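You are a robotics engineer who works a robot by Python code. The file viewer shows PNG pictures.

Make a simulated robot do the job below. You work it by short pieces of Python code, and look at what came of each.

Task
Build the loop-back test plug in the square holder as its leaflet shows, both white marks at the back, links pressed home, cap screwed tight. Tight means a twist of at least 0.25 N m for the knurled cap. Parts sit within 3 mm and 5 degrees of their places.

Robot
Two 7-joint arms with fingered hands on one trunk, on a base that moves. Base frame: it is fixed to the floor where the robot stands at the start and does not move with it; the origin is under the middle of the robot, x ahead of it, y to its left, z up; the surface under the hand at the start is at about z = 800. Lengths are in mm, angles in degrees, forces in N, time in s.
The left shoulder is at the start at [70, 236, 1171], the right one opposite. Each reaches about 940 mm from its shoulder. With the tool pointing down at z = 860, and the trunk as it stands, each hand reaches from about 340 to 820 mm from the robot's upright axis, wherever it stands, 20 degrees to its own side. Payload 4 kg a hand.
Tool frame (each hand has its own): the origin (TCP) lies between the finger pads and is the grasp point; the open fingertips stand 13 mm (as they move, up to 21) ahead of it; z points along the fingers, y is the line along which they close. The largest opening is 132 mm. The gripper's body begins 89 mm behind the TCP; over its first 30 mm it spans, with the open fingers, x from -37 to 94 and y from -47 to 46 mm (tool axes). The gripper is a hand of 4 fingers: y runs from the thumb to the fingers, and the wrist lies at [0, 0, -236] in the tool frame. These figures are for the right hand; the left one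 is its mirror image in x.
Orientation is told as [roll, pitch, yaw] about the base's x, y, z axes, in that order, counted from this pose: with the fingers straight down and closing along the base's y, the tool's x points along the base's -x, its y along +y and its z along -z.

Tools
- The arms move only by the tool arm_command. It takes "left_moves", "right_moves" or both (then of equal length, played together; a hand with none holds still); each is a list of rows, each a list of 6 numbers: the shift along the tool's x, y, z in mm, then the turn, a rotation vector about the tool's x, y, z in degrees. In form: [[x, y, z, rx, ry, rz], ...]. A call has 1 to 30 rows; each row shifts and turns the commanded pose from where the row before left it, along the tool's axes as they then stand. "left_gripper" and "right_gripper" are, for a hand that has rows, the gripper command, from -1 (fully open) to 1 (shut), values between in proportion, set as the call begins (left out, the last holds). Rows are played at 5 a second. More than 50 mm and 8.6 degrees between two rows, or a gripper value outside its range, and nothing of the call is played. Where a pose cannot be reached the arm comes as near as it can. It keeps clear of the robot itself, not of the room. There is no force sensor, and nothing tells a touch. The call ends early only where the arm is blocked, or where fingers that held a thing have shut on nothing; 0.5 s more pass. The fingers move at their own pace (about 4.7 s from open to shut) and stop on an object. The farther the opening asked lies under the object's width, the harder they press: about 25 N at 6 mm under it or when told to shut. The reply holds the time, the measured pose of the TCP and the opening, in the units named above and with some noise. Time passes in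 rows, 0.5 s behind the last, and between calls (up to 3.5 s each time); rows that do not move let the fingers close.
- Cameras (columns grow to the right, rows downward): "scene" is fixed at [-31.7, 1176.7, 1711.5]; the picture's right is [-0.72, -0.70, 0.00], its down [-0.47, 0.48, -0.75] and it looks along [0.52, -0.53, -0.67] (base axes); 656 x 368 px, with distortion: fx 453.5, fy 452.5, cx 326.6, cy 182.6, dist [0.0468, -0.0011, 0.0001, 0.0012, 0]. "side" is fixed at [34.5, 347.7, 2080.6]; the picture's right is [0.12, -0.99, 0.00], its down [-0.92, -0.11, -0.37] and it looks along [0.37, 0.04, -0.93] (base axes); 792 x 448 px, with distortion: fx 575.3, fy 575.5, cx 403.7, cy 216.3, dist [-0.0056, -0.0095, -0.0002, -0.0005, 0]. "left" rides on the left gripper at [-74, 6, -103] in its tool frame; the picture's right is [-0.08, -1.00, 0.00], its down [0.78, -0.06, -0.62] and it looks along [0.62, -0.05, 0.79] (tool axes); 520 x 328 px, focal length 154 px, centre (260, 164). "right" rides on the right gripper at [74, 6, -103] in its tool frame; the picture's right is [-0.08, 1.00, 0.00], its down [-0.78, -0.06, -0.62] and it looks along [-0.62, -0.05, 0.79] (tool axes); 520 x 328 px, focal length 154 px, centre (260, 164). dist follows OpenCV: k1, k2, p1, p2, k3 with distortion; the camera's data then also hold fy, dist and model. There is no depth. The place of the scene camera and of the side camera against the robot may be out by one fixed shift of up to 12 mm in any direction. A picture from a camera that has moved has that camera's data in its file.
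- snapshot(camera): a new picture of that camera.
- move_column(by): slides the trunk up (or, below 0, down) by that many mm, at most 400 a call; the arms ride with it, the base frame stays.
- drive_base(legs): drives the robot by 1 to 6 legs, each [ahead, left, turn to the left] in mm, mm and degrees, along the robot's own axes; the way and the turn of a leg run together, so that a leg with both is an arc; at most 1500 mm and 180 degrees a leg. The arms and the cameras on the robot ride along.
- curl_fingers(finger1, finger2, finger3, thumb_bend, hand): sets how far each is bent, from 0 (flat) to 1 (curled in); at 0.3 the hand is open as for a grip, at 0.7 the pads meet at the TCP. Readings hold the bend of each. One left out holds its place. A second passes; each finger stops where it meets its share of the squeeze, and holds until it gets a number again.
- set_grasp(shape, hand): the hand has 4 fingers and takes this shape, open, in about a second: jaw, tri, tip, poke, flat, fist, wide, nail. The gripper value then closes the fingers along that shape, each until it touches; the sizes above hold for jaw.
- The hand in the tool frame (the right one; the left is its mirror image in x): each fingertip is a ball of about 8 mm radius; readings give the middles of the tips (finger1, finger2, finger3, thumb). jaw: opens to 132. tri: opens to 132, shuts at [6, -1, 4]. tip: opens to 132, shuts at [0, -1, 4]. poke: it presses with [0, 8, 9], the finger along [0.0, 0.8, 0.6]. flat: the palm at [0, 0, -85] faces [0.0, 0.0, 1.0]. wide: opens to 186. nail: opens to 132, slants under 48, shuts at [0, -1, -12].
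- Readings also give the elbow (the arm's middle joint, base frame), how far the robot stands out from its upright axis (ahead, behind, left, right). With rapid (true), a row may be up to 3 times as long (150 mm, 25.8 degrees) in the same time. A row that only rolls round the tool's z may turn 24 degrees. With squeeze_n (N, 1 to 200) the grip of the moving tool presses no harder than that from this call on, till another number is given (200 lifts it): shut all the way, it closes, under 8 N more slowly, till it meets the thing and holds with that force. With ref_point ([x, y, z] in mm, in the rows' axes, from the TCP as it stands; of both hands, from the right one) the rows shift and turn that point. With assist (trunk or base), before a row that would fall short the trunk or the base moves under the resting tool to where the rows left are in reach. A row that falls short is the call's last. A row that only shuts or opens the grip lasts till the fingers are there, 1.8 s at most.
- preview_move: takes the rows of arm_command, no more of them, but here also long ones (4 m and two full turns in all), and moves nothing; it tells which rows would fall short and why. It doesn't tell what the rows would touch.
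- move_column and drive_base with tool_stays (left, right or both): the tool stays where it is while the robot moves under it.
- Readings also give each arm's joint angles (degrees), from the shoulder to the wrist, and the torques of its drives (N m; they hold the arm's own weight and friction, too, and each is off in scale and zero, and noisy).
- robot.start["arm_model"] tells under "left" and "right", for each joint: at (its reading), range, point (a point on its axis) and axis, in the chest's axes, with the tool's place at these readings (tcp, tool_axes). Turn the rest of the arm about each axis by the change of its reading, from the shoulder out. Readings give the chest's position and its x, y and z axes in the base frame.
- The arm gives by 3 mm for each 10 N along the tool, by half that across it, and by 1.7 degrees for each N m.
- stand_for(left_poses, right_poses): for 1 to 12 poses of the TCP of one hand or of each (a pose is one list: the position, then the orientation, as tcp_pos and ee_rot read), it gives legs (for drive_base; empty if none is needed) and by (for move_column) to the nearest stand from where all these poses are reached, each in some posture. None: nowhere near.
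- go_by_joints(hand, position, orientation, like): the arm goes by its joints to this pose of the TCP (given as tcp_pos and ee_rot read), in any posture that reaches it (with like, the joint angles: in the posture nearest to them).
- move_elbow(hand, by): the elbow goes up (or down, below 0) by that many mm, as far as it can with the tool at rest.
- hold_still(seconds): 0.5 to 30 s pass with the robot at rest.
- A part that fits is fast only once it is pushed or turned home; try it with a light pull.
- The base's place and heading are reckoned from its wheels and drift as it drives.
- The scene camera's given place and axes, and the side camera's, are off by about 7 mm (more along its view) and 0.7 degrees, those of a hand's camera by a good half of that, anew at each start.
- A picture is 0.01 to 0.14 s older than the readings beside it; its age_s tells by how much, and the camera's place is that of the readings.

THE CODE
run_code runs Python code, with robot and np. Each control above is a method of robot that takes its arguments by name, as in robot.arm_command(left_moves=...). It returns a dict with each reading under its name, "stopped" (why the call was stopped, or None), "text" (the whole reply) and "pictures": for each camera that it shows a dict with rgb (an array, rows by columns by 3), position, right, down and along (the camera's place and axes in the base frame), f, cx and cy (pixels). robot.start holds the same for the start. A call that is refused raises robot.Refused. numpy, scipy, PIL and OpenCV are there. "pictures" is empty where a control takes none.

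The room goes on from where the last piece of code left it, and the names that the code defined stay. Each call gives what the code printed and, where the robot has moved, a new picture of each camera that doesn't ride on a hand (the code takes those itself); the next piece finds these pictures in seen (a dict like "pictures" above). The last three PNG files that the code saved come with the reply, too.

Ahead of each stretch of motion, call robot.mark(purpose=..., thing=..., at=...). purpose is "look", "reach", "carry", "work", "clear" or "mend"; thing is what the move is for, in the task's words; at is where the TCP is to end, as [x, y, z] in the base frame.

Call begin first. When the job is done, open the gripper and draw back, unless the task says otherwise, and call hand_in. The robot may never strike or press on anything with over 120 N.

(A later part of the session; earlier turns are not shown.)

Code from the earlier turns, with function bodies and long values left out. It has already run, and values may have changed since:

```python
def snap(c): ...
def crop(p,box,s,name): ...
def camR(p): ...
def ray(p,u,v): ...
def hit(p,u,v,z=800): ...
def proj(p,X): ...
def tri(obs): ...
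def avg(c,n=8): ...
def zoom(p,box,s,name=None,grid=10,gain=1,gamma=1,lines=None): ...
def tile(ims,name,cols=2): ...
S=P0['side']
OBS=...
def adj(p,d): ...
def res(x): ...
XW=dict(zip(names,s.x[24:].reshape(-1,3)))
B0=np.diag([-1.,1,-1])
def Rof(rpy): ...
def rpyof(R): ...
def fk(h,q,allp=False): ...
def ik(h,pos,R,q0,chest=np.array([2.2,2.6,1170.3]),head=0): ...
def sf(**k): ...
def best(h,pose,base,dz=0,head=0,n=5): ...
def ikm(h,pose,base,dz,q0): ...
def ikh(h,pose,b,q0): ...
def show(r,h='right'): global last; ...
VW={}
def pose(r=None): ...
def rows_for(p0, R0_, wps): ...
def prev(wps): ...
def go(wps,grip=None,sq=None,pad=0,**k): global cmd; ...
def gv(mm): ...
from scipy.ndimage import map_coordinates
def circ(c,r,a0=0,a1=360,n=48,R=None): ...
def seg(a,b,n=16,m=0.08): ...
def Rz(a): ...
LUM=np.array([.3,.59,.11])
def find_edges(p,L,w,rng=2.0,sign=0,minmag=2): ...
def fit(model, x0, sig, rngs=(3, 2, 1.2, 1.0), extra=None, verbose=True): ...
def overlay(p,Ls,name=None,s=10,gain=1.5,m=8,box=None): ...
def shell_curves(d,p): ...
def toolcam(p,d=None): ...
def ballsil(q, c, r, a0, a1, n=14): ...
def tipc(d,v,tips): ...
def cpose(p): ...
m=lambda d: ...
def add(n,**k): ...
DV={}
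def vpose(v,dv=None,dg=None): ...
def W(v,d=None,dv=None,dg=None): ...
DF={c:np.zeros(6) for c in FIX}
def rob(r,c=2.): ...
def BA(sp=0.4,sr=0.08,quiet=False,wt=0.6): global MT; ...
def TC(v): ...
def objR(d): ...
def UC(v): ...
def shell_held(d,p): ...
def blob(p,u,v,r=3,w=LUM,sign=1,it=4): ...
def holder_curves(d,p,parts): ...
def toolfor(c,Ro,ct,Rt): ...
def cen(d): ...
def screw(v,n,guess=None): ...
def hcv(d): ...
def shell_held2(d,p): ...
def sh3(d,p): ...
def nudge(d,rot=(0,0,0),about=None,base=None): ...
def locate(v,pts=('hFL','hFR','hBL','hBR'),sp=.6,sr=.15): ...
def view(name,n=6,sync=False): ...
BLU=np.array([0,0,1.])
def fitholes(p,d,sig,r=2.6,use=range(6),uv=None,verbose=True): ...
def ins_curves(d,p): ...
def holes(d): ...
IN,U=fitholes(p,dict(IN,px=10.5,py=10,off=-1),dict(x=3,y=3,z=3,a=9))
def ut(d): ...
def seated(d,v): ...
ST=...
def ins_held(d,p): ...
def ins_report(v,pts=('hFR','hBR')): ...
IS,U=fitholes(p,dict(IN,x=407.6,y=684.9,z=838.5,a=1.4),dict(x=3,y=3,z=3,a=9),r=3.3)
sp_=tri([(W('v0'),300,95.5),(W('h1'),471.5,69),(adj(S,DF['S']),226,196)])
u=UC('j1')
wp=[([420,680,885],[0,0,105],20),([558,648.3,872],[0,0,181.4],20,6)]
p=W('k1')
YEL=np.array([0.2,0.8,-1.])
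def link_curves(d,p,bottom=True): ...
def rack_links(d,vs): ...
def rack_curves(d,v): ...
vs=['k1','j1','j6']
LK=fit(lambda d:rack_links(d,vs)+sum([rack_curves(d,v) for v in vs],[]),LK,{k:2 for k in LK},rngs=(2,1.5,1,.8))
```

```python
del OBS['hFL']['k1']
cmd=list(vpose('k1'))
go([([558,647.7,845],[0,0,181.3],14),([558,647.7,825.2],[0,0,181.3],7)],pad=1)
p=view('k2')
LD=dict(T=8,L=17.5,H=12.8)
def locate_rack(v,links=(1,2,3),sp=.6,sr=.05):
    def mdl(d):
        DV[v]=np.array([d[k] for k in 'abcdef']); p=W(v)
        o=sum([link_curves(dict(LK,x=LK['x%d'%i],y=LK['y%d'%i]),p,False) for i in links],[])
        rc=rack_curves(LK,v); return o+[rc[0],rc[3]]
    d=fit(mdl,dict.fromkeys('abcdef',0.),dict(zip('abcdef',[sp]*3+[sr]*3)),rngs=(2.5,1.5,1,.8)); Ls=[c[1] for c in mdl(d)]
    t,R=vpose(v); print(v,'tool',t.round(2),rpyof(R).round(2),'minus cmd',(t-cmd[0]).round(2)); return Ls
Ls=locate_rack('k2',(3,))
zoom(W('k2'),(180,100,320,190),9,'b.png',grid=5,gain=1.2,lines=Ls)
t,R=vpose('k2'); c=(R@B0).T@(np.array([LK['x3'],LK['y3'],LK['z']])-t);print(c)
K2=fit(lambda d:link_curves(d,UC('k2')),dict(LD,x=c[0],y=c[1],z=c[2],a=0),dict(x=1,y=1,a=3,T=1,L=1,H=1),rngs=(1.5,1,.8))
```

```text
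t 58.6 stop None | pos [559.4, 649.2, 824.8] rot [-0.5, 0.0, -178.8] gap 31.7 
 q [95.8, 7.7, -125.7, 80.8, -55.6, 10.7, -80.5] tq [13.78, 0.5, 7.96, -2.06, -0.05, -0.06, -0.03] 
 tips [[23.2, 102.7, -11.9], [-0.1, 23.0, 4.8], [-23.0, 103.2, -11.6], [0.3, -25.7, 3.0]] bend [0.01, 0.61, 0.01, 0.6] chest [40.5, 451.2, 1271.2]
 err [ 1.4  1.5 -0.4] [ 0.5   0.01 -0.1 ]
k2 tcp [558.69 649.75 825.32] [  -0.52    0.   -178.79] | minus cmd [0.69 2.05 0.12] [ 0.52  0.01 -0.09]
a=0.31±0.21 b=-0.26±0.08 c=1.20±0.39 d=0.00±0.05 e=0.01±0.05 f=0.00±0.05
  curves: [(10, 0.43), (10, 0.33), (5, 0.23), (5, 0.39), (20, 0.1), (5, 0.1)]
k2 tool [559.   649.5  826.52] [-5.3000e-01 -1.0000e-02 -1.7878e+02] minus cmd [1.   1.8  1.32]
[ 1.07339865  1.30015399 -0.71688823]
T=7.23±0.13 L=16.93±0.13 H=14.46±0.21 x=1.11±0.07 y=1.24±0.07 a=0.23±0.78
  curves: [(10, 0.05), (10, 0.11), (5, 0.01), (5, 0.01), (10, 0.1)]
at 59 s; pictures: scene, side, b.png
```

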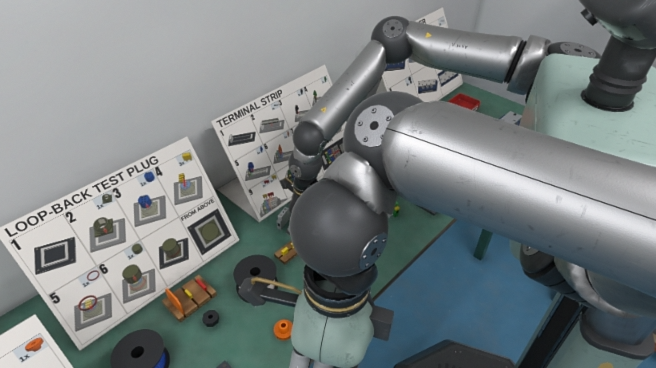

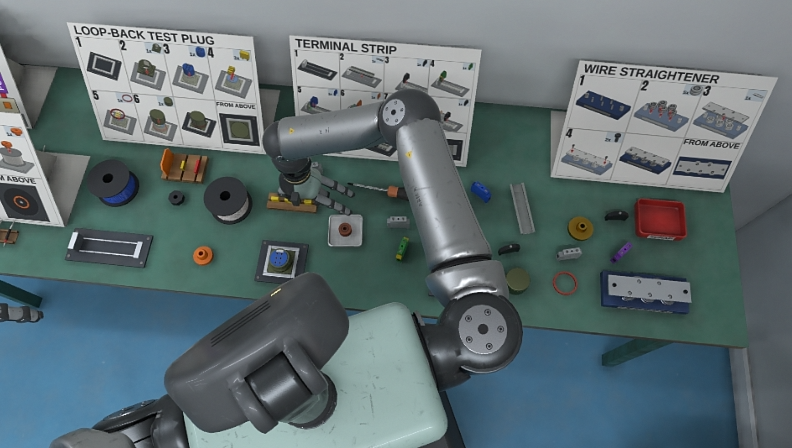

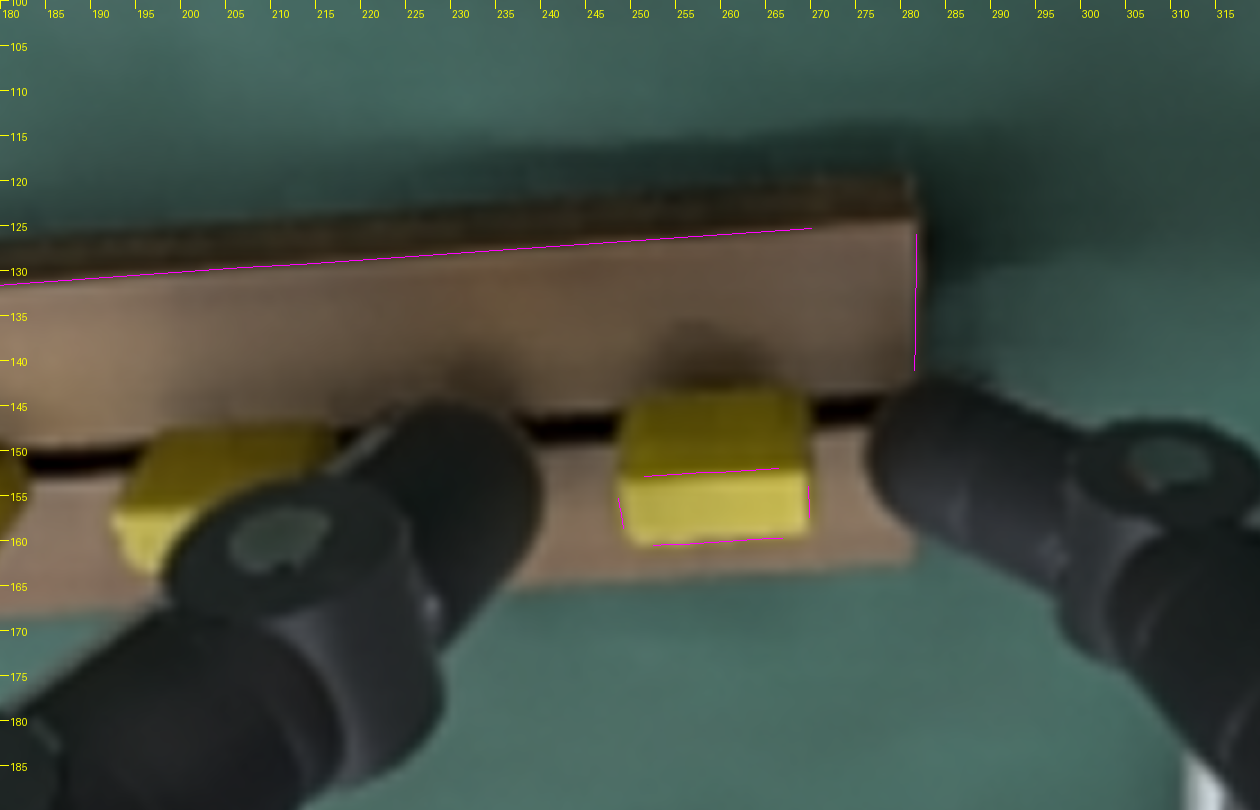

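```python
p=W('k2')
zoom(p,(130,110,290,190),9,'b.png',grid=5,gain=1.4,lines=[c[1] for c in rack_links(LK,['k2'])])
```

```text
at 59 s; pictures: b.png
```

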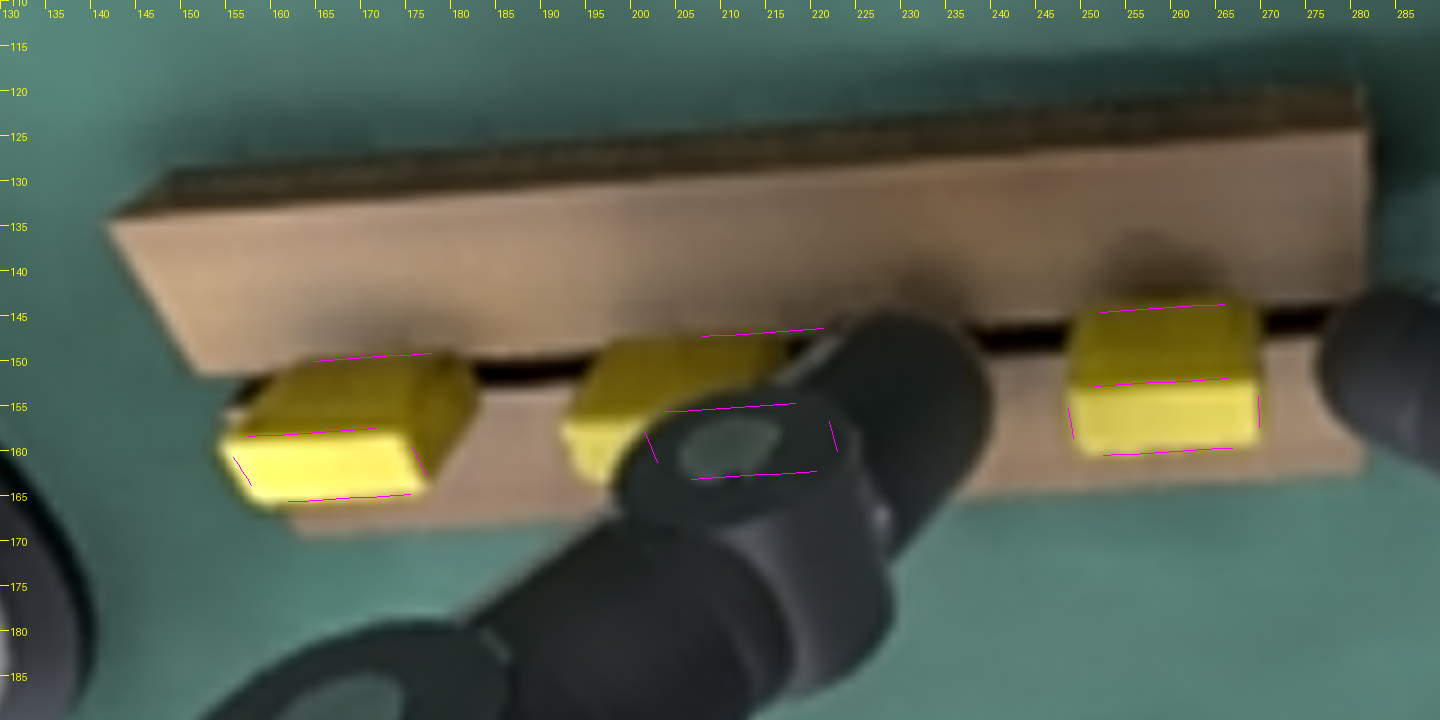

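```python
Ls=locate_rack('k2',(1,3))
t,R=vpose('k2'); c=(R@B0).T@(np.array([LK['x3'],LK['y3'],LK['z']])-t);print(c)
K2=fit(lambda d:link_curves(d,UC('k2')),dict(LD,x=c[0],y=c[1],z=c[2],a=0),dict(x=1,y=1,a=3,T=1,L=1,H=1),rngs=(1.5,1,.8))
go([(*nudge(ut([c[0],c[1]+.6,0])),1.2)],grip=1,sq=6,pad=8)
p=view('k3')
K3=fit(lambda d:link_curves(d,UC('k3')),dict(K2,x=0,y=-.6),dict(x=1,y=1,a=3,T=1,L=1,H=1),rngs=(2,1,.8))
zoom(p,(130,110,320,190),7,'b.png',grid=5,gain=1.4)
```

```text
a=-0.04±0.09 b=-0.33±0.08 c=0.48±0.14 d=-0.02±0.05 e=0.02±0.05 f=-0.01±0.04
  curves: [(10, 0.39), (10, 0.26), (5, 0.1), (5, 0.1), (10, 0.28), (9, 0.52), (5, 0.4), (5, 0.4), (20, 0.11), (5, 0.09)]
k2 tool [558.65 649.42 825.8 ] [-5.100e-01 -1.000e-02 -1.788e+02] minus cmd [0.65 1.72 0.6 ]
[ 0.7218391   1.22400408 -0.00127142]
T=7.18±0.13 L=16.81±0.14 H=14.35±0.20 x=0.58±0.07 y=1.28±0.07 a=0.19±0.78
  curves: [(10, 0.09), (10, 0.11), (5, 0.01), (5, 0.09), (10, 0.09)]
t 62.7 stop None | pos [558.0, 646.2, 825.6] rot [-0.4, 0.0, -178.8] gap 15.7 
 q [95.8, 8.0, -125.7, 81.4, -55.6, 10.5, -80.3] tq [13.4, 1.21, 7.95, -1.15, -0.11, 0.14, -0.07] 
 tips [[22.8, 80.2, 2.2], [0.2, 20.8, 4.4], [-23.7, 80.1, 3.2], [0.2, -9.2, 2.4]] bend [0.24, 0.62, 0.24, 0.69] chest [40.7, 451.3, 1271.5]
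 err [0.7 0.3 0.4] [ 0.4   0.01 -0.1 ]
k3 tcp [557.07 646.23 825.84] [-4.2000e-01 -1.0000e-02 -1.7877e+02] | minus cmd [-0.25  0.37  0.64] [ 0.42  0.02 -0.07]
T=7.08±0.19 L=16.77±0.90 H=15.06±0.26 x=0.08±0.11 y=-0.66±0.46 a=3.03±1.33
  curves: [(6, 0.07), (7, 0.26), (4, 0.16), (0, None), (7, 0.09)]
at 63 s; pictures: scene, side, b.png
```

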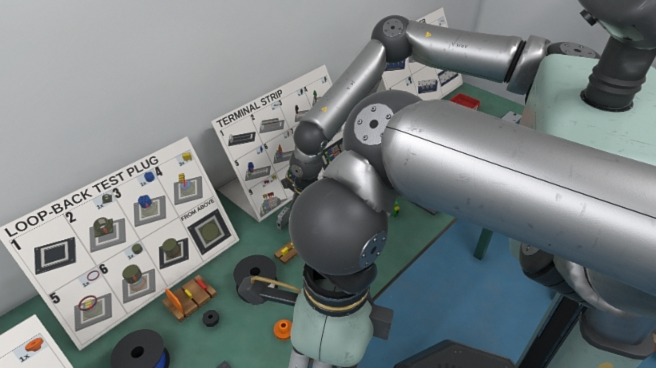

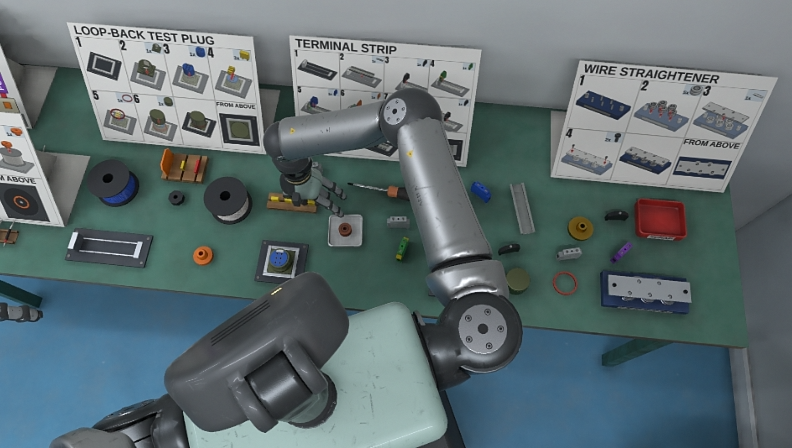

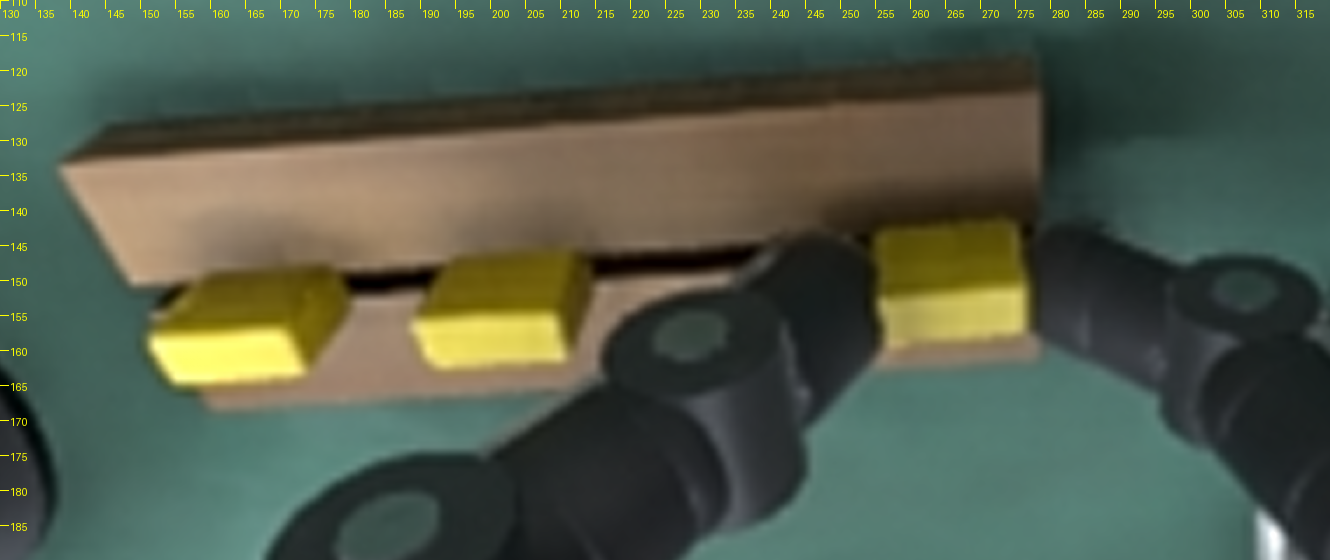

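```python
robot.mark(purpose='carry',thing='first link',at=[396,692,858])
go([(*nudge([0,0,15]),5),(*nudge([-5,2,45]),12)])
p=view('k4',10)
zoom(p,(215,115,315,185),13,'b.png',grid=5,gain=1.4)
```

```text
t 64.3 stop None | pos [551.8, 648.0, 869.4] rot [-0.4, 0.0, -178.8] gap 15.6 
 q [100.3, 9.4, -123.0, 85.7, -58.9, 12.2, -78.4] tq [14.75, 1.5, 10.05, -2.67, 0.03, -0.03, -0.12] 
 tips [[22.8, 80.2, 2.2], [-0.6, 22.3, 6.0], [-23.7, 80.1, 3.2], [0.2, -9.2, 2.4]] bend [0.24, 0.62, 0.24, 0.69] chest [40.7, 451.2, 1271.5]
 err [-0.5  0.1 -0.8] [ 0.4   0.01 -0.1 ]
k4 tcp [551.22 648.21 869.38] [-3.6000e-01 -1.0000e-02 -1.7876e+02] | minus cmd [-1.1   0.35 -0.82] [ 0.36  0.02 -0.06]
at 64 s; pictures: scene, side, b.png
```

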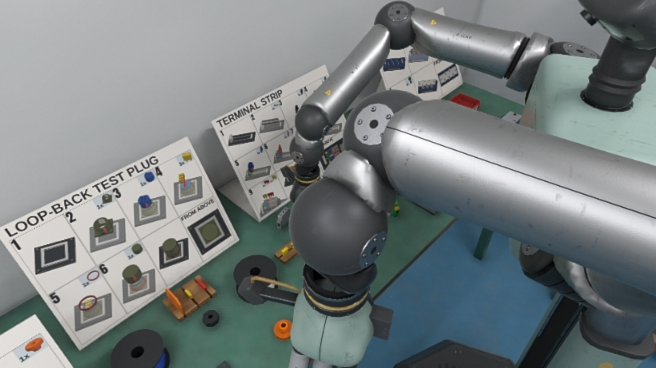

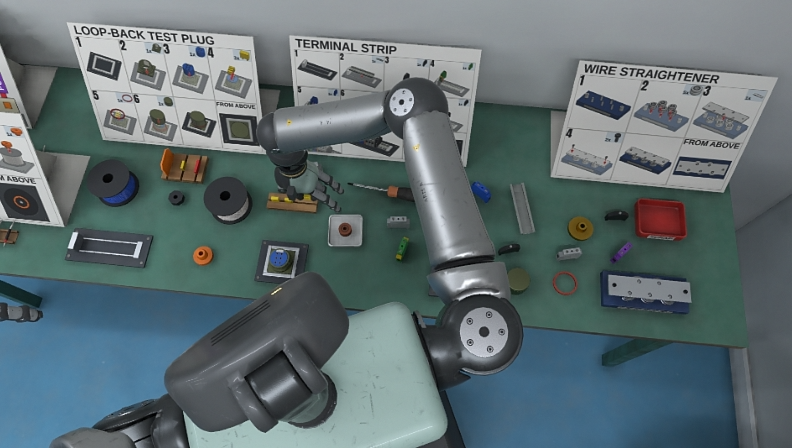

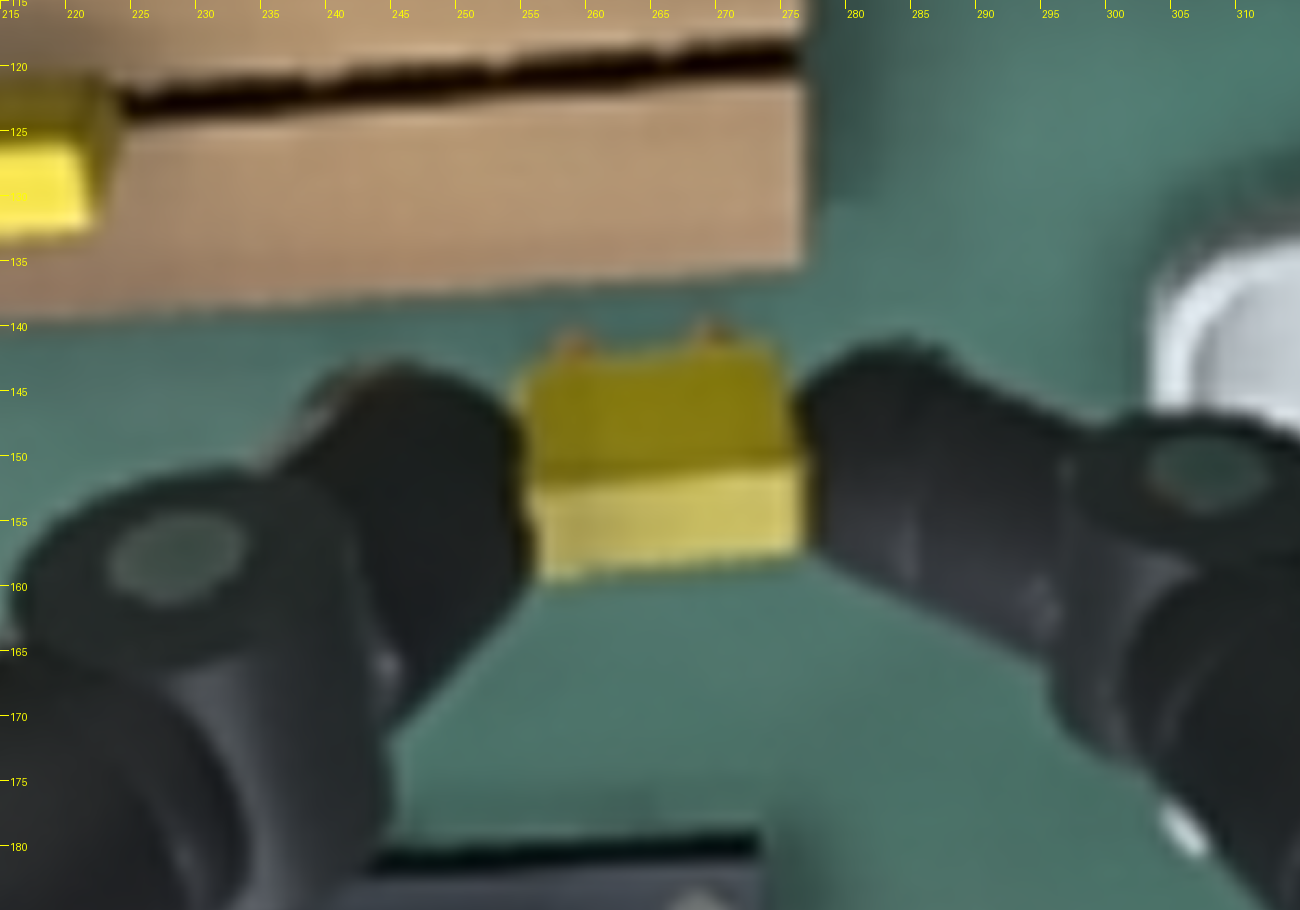

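```python
def link_held(d,p,bw=YEL):
    c=cen(d);R=objR(d);a=d['T']/2;b=d['L']/2;K=lambda x,y,z=0:c+R@[x,y,z];H=d['H']
    return [(p,seg(K(-a,-b),K(-a,b),14,.12),LUM,0),(p,seg(K(a,-b),K(a,b),14,.12),LUM,0),(p,seg(K(-a,b),K(a,b),6,.25),LUM,0),(p,seg(K(-a,-b),K(a,-b),6,.25),LUM,0),
       (p,seg(K(-a,-2.4,-H),K(-a,2.4,-H),8,0),bw,0),(p,seg(K(-a,b,-1),K(-a,b,-H),8,.15),YEL,0),(p,seg(K(-a,-b,-1),K(-a,-b,-H),8,.15),YEL,0)]
K2=fit(lambda d:link_held(d,UC('k2')),dict(K2,tx=0,ty=0),dict(x=1,y=1,a=3,T=1,L=1,H=1,tx=5),rngs=(1.5,1,.8))
for v in('k3','k4'):
    K4=fit(lambda d:link_held(d,UC(v)),dict(K2,x=0,y=7,tx=-2),dict(x=1,y=1,a=3,tx=5,ty=5,L=.5,T=.5),rngs=(1.5,1,.8))
def pins(p,guess,w=[1,0,-1]):
    # tip = edge of the pin along the picture's up direction; middle = centroid across it
    img=p['f32']@np.array(w,float);out=[]
    for u,v in guess:
        for it in range(3):
            g=np.arange(-3,3.01,.1); I=np.mean([map_coordinates(img,[v+dv+0*g,u+g],order=3) for dv in(0,.4,.8)],0); bg=np.linspace(I[0],I[-1],len(g)); J=I-bg; Wt=np.clip(J-.3*J.max(),0,None); u+=(Wt*g).sum()/Wt.sum(); wid=(J>.5*J.max()).sum()*.1
            g=np.arange(-2,2.01,.05); I=map_coordinates(img,[v+g,u+0*g],order=3); dI=np.gradient(I); v+=g[np.argmax(dI)]
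        out.append((u,v,wid))
    return np.array(out)
pn=pins(VW['k4'],[(259,140.2),(269.7,139.4)]);print(pn, pins(VW['k4'],[(259,140.2),(269.7,139.4)],[1,0,0]))
u=UC('k4');Ro=objR(K4)
for uv in pn:
    r=Ro.T@ray(u,*uv[:2]);o=Ro.T@(u['position']-cen(K4));print('pin near edge in link',(o+r*(-1.0-o[0])/r[0]).round(2))
overlay(u,[c[1] for c in link_held(K4,u)],'a.png',s=22,gain=1.3)
```

```text
T=7.16±0.12 L=17.03±0.11 H=14.50±0.19 x=0.59±0.06 y=1.26±0.07 a=1.56±1.10 tx=2.65±1.12
  curves: [(14, 0.09), (14, 0.21), (6, 0.13), (6, 0.08), (8, 0.01), (6, 0.19), (5, 0.18)]
T=6.92±0.11 L=17.31±0.11 x=-0.33±0.06 y=7.06±0.07 a=0.48±1.07 tx=-1.93±0.93 ty=1.24±0.46
  curves: [(14, 0.01), (14, 0.19), (6, 0.21), (6, 0.2), (8, 0.05), (8, 0.1), (8, 0.2)]
T=6.72±0.10 L=17.13±0.09 x=-0.28±0.05 y=7.15±0.07 a=0.24±0.97 tx=-3.33±0.75 ty=0.86±0.46
  curves: [(14, 0.05), (14, 0.1), (6, 0.11), (6, 0.18), (8, 0.05), (8, 0.11), (8, 0.1)]
[[259.09110642 140.95         3.3       ]
 [269.73614748 140.6          3.3       ]] [[258.96318107 140.35         2.9       ]
 [269.06576189 139.45         2.        ]]
pin near edge in link [ -1.    -4.64 -21.81]
pin near edge in link [ -1.     5.15 -20.49]
at 64 s; pictures: a.png
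```

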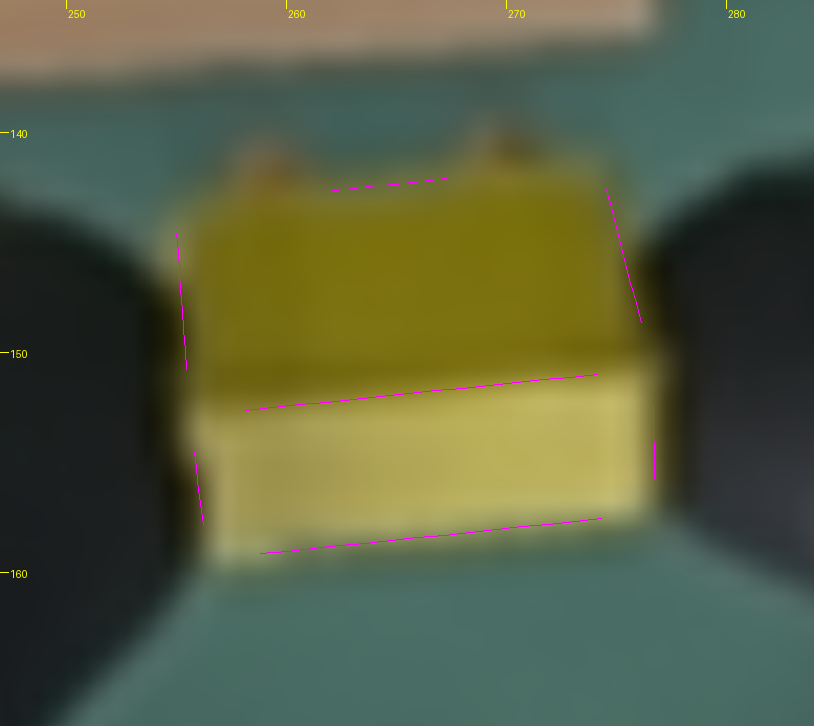

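```python
IS,U=fitholes(W('j6'),IS,dict(x=3,y=3,z=3,a=9),r=3.3)
KH=dict(K4,x=-.3,y=7.15,z=0,a=.6,tx=-2.7,ty=.8,T=7,L=17.1,H=14.3)
pt=cen(KH)+objR(KH)@[0,0,-22.7];print(pt)
row=holes(IS)[4:].mean(0);print(row)
tp,tR=toolfor(pt,objR(KH),row+[0,0,9],Rz(181.1));print(tp,rpyof(tR))
cmd=[(cmd[0]+vpose('k4')[0])/2,vpose('k4')[1]]
go([(tp+[25,-5,12],tR,30),(tp+[0,0,8],tR,14),(tp,tR,4)],pad=1)
p=view('m1',10)
zoom(p,(0,0,520,328),3,'a.png',grid=20,gain=1.2)
zoom(p,(220,100,310,175),14,'b.png',grid=5,gain=1.4)
```

```text
x=407.29±0.03 y=684.77±0.20 z=838.54±0.30 a=1.02±0.17 rms px 0.046
[ -0.6168242    6.08071832 -22.67258828]
[395.78688681 684.56951062 838.53689192]
[395.42224945 691.70876185 869.90427884] [   2.7001754    -0.79970392 -179.5188476 ]
t 66.4 stop None | pos [396.1, 692.1, 870.4] rot [2.9, -0.7, -179.5] gap 15.6 
 q [98.4, -4.2, -116.0, 94.0, -64.8, 8.6, -57.0] tq [12.2, 0.88, 10.91, -1.03, 0.07, -0.07, -0.08] 
 tips [[22.8, 80.2, 2.2], [-0.9, 20.7, 5.7], [-23.7, 80.1, 3.2], [0.2, -9.2, 2.4]] bend [0.24, 0.62, 0.24, 0.69] chest [40.8, 451.5, 1270.9]
 err [0.7 0.4 0.5] [-0.2  -0.1   0.02]
m1 tcp [396.67 692.56 869.78] [   2.89   -0.7  -179.48] | minus cmd [ 1.24  0.85 -0.13] [-0.19 -0.1   0.04]
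at 66 s; pictures: scene, side, a.png, b.png
```

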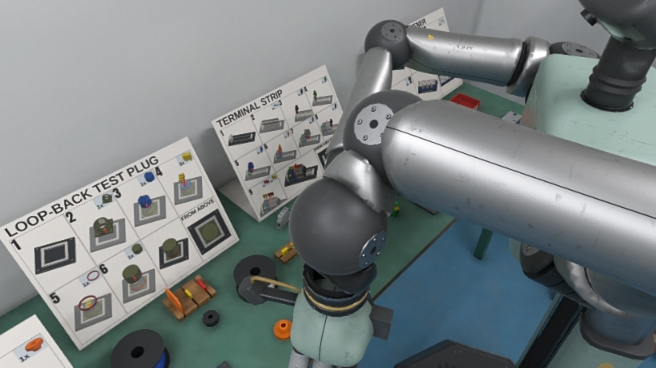

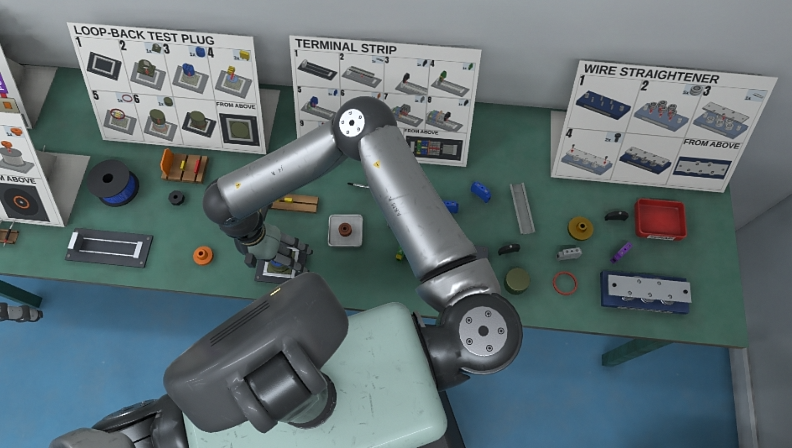

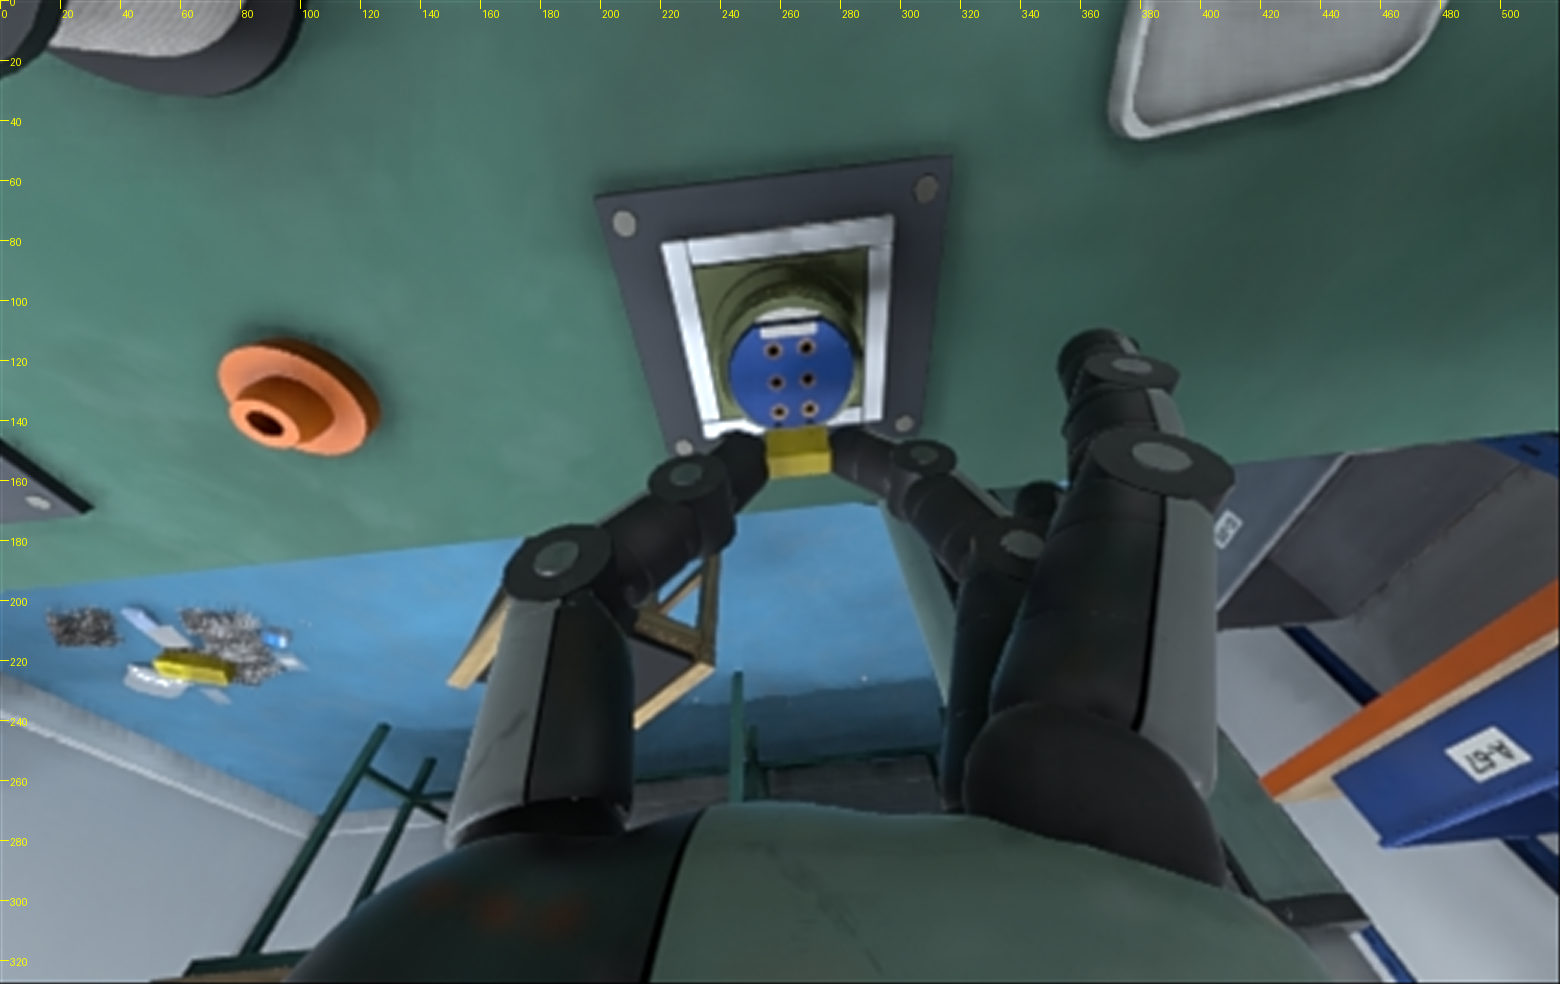

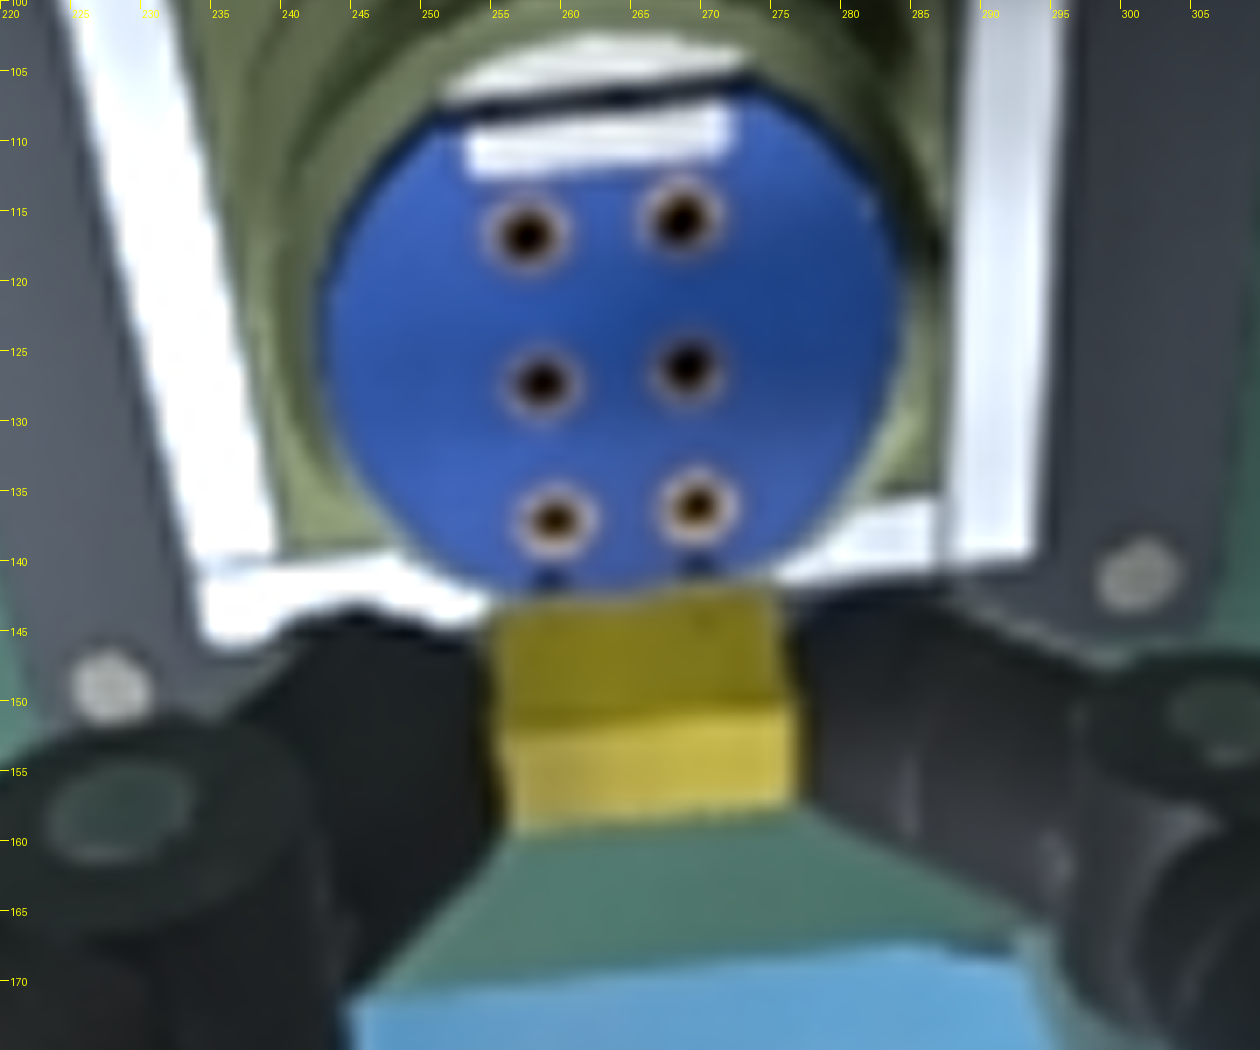

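```python
locate('m1',sr=.05)
def hole_obs(v,use=range(6),r=3.0):
    p=W(v); H_=holes(IS)
    for i in use: add('s%d'%i,**{v:blob(p,*proj(p,XW.get('s%d'%i,H_[i]))[0],r=r,w=BLU,sign=-1)})
hole_obs('m1');hole_obs('j6',r=3.3)
BA(sp=.6,sr=.06,quiet=True)
print(np.array([XW['s%d'%i] for i in range(6)]).round(2)); print({n:XW[n].round(2) for n in ['hFL','hFR','hBL','hBR']})
IS,U=fitholes(W('m1'),dict(IS,z=np.mean([XW['s%d'%i][2] for i in range(6)])),dict(x=3,y=3,a=9,px=1,py=1),r=3.0)
t,R=vpose('m1');Ru=R@B0
print('tool',t,rpyof(R),'pins',t+Ru@pt,'row',holes(IS)[4:].mean(0))
u=UC('m1')
Km=fit(lambda d:link_held(d,u,[0,0,1]),KH,dict(x=1,y=1,a=3,tx=5,ty=5,L=.5,T=.5),rngs=(1.5,1,.8))
pn=pins(VW['m1'],[(259.2,140.3),(269.8,139.3)],-LUM);print(pn)
for uv in pn:
    for z in(-22,-23,-24): print(z,hit(u,*uv[:2],z).round(2),(t+Ru@hit(u,*uv[:2],z)).round(2))
```

```text
m1 hFL [227.92 149.27] 3.53 pred [227.9 149.7]
m1 hFR [301.27 141.22] 3.57 pred [301.4 141.7]
m1 hBL [208.03  74.5 ] 3.39 pred [208.   75.3]
m1 hBR [308.63  63.03] 3.37 pred [308.7  63.6]
m1 hFL [227.92 149.28] 3.55 pred [227.9 149.2]
m1 hFR [301.28 141.22] 3.59 pred [301.3 141.2]
m1 hBL [208.03  74.49] 3.4 pred [208.   74.6]
m1 hBR [308.63  63.02] 3.37 pred [308.7  63. ]
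m1 dv [-0.48  0.04  0.37 -0.   -0.    0.02] cost 1.5 tool [396.18 692.6  870.15] [   2.89   -0.7  -179.46] minus cmd [0.76 0.89 0.24] [-0.19 -0.1   0.06]
cost 90.6 dof 326 mx=0.29±0.19 my=1.11±0.20 mz=-0.01±0.39 ax=-0.12±0.05 ay=-0.63±0.06 az=0.01±0.05 r=8.10±0.18 rt=9.72±0.21 {0: array([7.13, 4.89, 0.65])}
[[416.66 689.72 838.76]
 [416.82 679.73 838.82]
 [406.29 689.53 838.76]
 [406.45 679.63 838.43]
 [395.76 689.35 838.73]
 [396.01 679.35 838.87]]
{'hFL': array([364.5 , 730.27, 807.33]), 'hFR': array([366.86, 636.63, 807.06]), 'hBL': array([448.3 , 732.24, 807.17]), 'hBR': array([450.48, 638.67, 807.12])}
x=407.34±0.03 y=684.57±0.03 a=1.13±0.16 px=10.40±0.04 py=9.94±0.05 rms px 0.073
tool [396.21695047 692.61087888 870.13200792] [   2.89021413   -0.70488557 -179.47262468] pins [396.62533608 685.39814324 847.78896578] row [395.94882133 684.34250888 838.72752579]
T=6.64±0.10 L=17.22±0.09 x=-0.36±0.05 y=7.13±0.07 a=2.01±0.91 tx=-1.56±0.75 ty=-2.37±0.52
  curves: [(14, 0.05), (14, 0.1), (6, 0.16), (6, 0.15), (8, 0.2), (8, 0.1), (8, 0.1)]
[[259.20663624 140.05         1.5       ]
 [269.9632724  138.95         1.3       ]]
-22 [ -2.23   1.4  -22.  ] [398.2  690.12 848.21]
-23 [ -1.66   1.36 -23.  ] [397.62 690.1  847.21]
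-24 [ -1.08   1.32 -24.  ] [397.03 690.09 846.22]
-22 [ -2.6   11.41 -22.  ] [398.67 680.13 848.7 ]
-23 [ -2.03  11.44 -23.  ] [398.09 680.04 847.71]
-24 [ -1.45  11.48 -24.  ] [397.5  679.95 846.73]
at 66 s; pictures: none, as the robot has not moved
```

```python
pt=np.array([-.68,6.35,-22.8])
ROWS=[np.mean([XW['s%d'%i],XW['s%d'%(i+1)]],0) for i in(0,2,4)]
def link_report(v,row,use=range(4),pts=('hBL','hBR'),K=None,name='b.png'):
    import io,contextlib
    with contextlib.redirect_stdout(io.StringIO()):
        locate(v,pts,sr=.05); hole_obs(v,use); t,R=locate(v,pts,sr=.05)
    Ru=R@B0; print('tool',t.round(2),rpyof(R).round(2),'minus cmd',(t-cmd[0]).round(2),'dv',DV[v].round(2)); print('pins - row',(t+Ru@pt-row).round(2))
    Km=fit(lambda d:link_held(d,UC(v))[:4],K or KH,dict(x=2,y=2,a=5,L=.5,T=.5),rngs=(2.5,1.5,1,.8))
    zoom(VW[v],(220,100,310,175),14,name,grid=5,gain=1.5); return t,R
go([(*nudge([-.75,-.8,-3]),3),(*nudge([-.75,-.8,-7.3]),2.2)],pad=1)
p=view('m2'); link_report('m2',ROWS[2])
```

```text
t 67.4 stop None | pos [395.4, 690.3, 862.1] rot [2.8, -0.6, -179.4] gap 15.6 
 q [97.8, -4.2, -116.5, 93.9, -64.4, 7.9, -57.1] tq [11.75, 1.88, 10.52, -1.55, 0.07, 0.01, 0.0] 
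 tips [[22.8, 80.2, 2.2], [-0.9, 20.7, 5.7], [-23.7, 80.1, 3.2], [0.2, -9.2, 2.4]] bend [0.24, 0.62, 0.24, 0.69] chest [40.7, 451.6, 1270.9]
 err [ 0.7 -0.6 -0.5] [-0.1  -0.2   0.12]
m2 tcp [394.69 691.28 862.69] [   2.8    -0.7  -179.35] | minus cmd [0.01 0.37 0.08] [-0.1  -0.1   0.17]
tool [394.99 691.21 862.77] [   2.81   -0.69 -179.37] minus cmd [0.32 0.3  0.16] dv [ 0.31 -0.07  0.08 -0.01 -0.   -0.02]
pins - row [-0.4  -0.59  1.5 ]
T=6.92±0.11 L=17.07±0.12 x=-0.35±0.05 y=7.11±0.06 a=0.56±0.76
  curves: [(14, 0.1), (14, 0.1), (6, 0.02), (6, 0.1)]
at 67 s; pictures: scene, side, b.png
```

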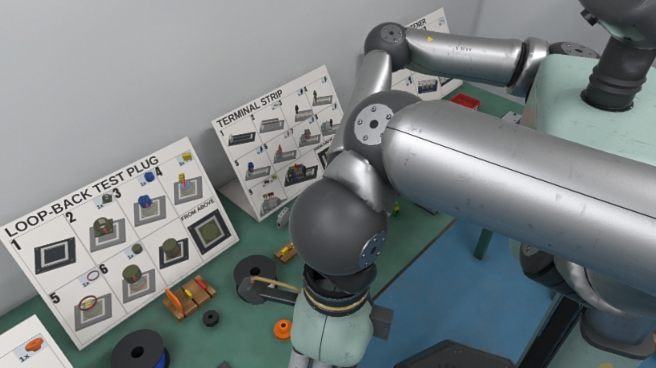

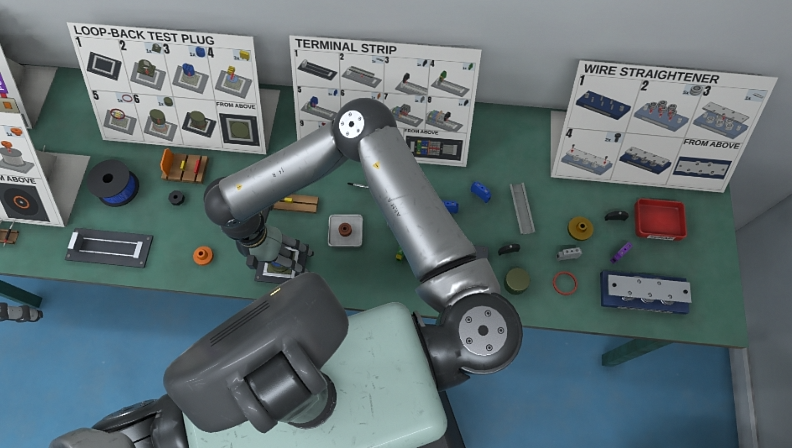

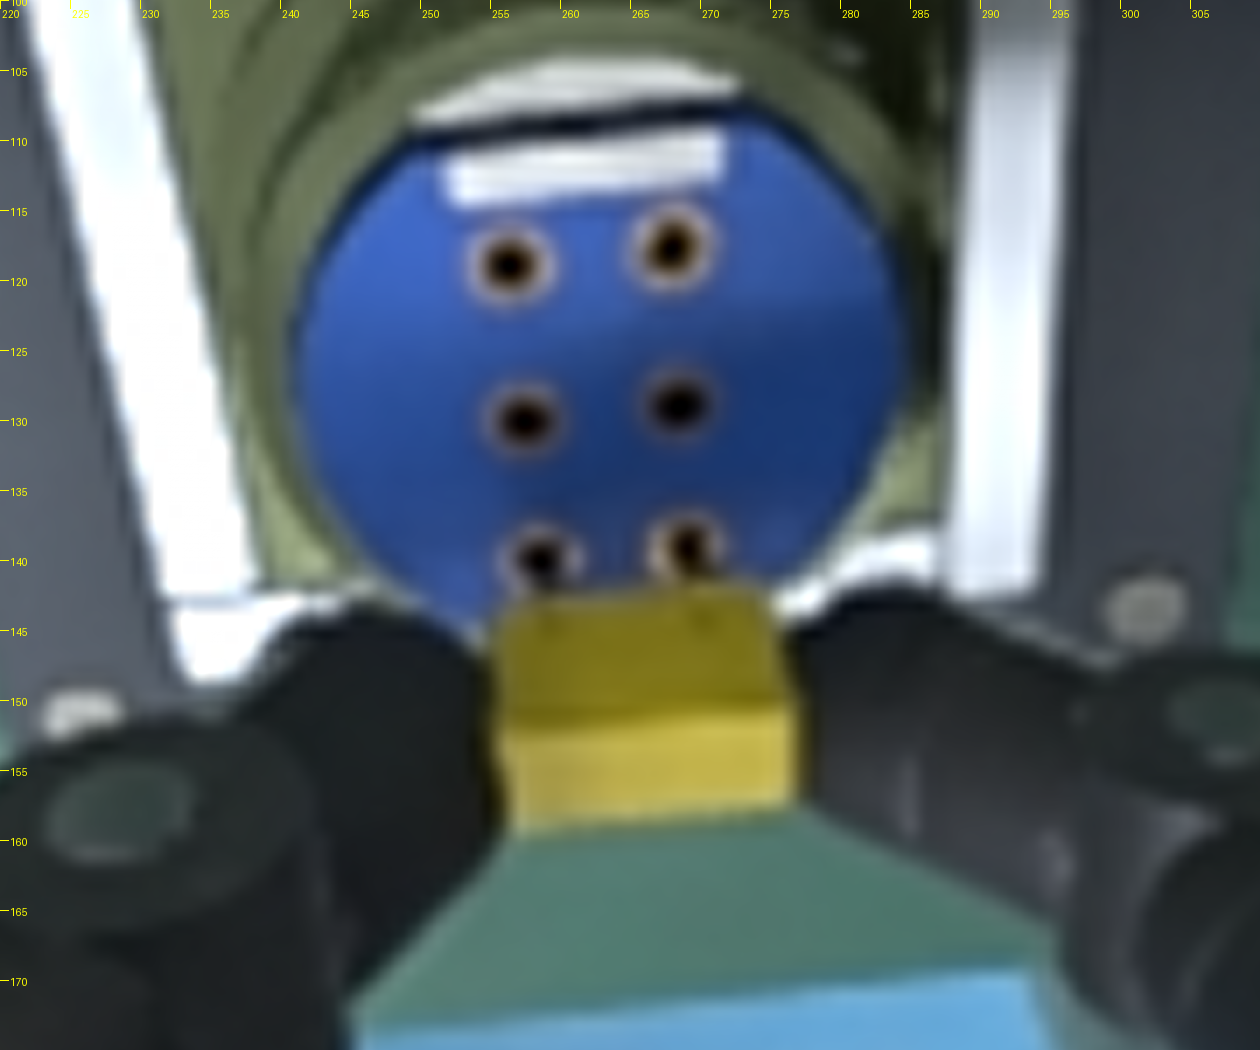

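```python
go([(*nudge([.2,.35,-1.0]),.6)],pad=1)
p=view('m3'); link_report('m3',ROWS[2])
```

```text
t 68.1 stop None | pos [396.5, 691.7, 861.2] rot [2.8, -0.6, -179.4] gap 15.6 
 q [97.6, -4.3, -116.7, 93.6, -64.3, 7.8, -57.3] tq [12.19, 1.59, 10.76, -1.69, 0.11, 0.05, -0.15] 
 tips [[22.8, 80.2, 2.2], [-0.9, 20.7, 5.7], [-23.7, 80.1, 3.2], [0.2, -9.2, 2.4]] bend [0.24, 0.62, 0.24, 0.69] chest [40.7, 451.6, 1270.9]
 err [ 1.6  0.4 -0.4] [-0.1  -0.2   0.12]
m3 tcp [395.98 691.91 860.97] [   2.77   -0.65 -179.38] | minus cmd [ 1.11  0.65 -0.63] [-0.07 -0.16  0.14]
tool [395.29 691.75 861.13] [   2.78   -0.65 -179.39] minus cmd [ 0.42  0.49 -0.47] dv [-0.69 -0.16  0.16 -0.    0.   -0.01]
pins - row [-0.09 -0.04 -0.14]
T=6.95±0.11 L=17.04±0.12 x=-0.37±0.05 y=7.13±0.06 a=0.51±0.75
  curves: [(14, 0.05), (14, 0.1), (6, 0.02), (6, 0.08)]
at 68 s; pictures: scene, side, b.png
```

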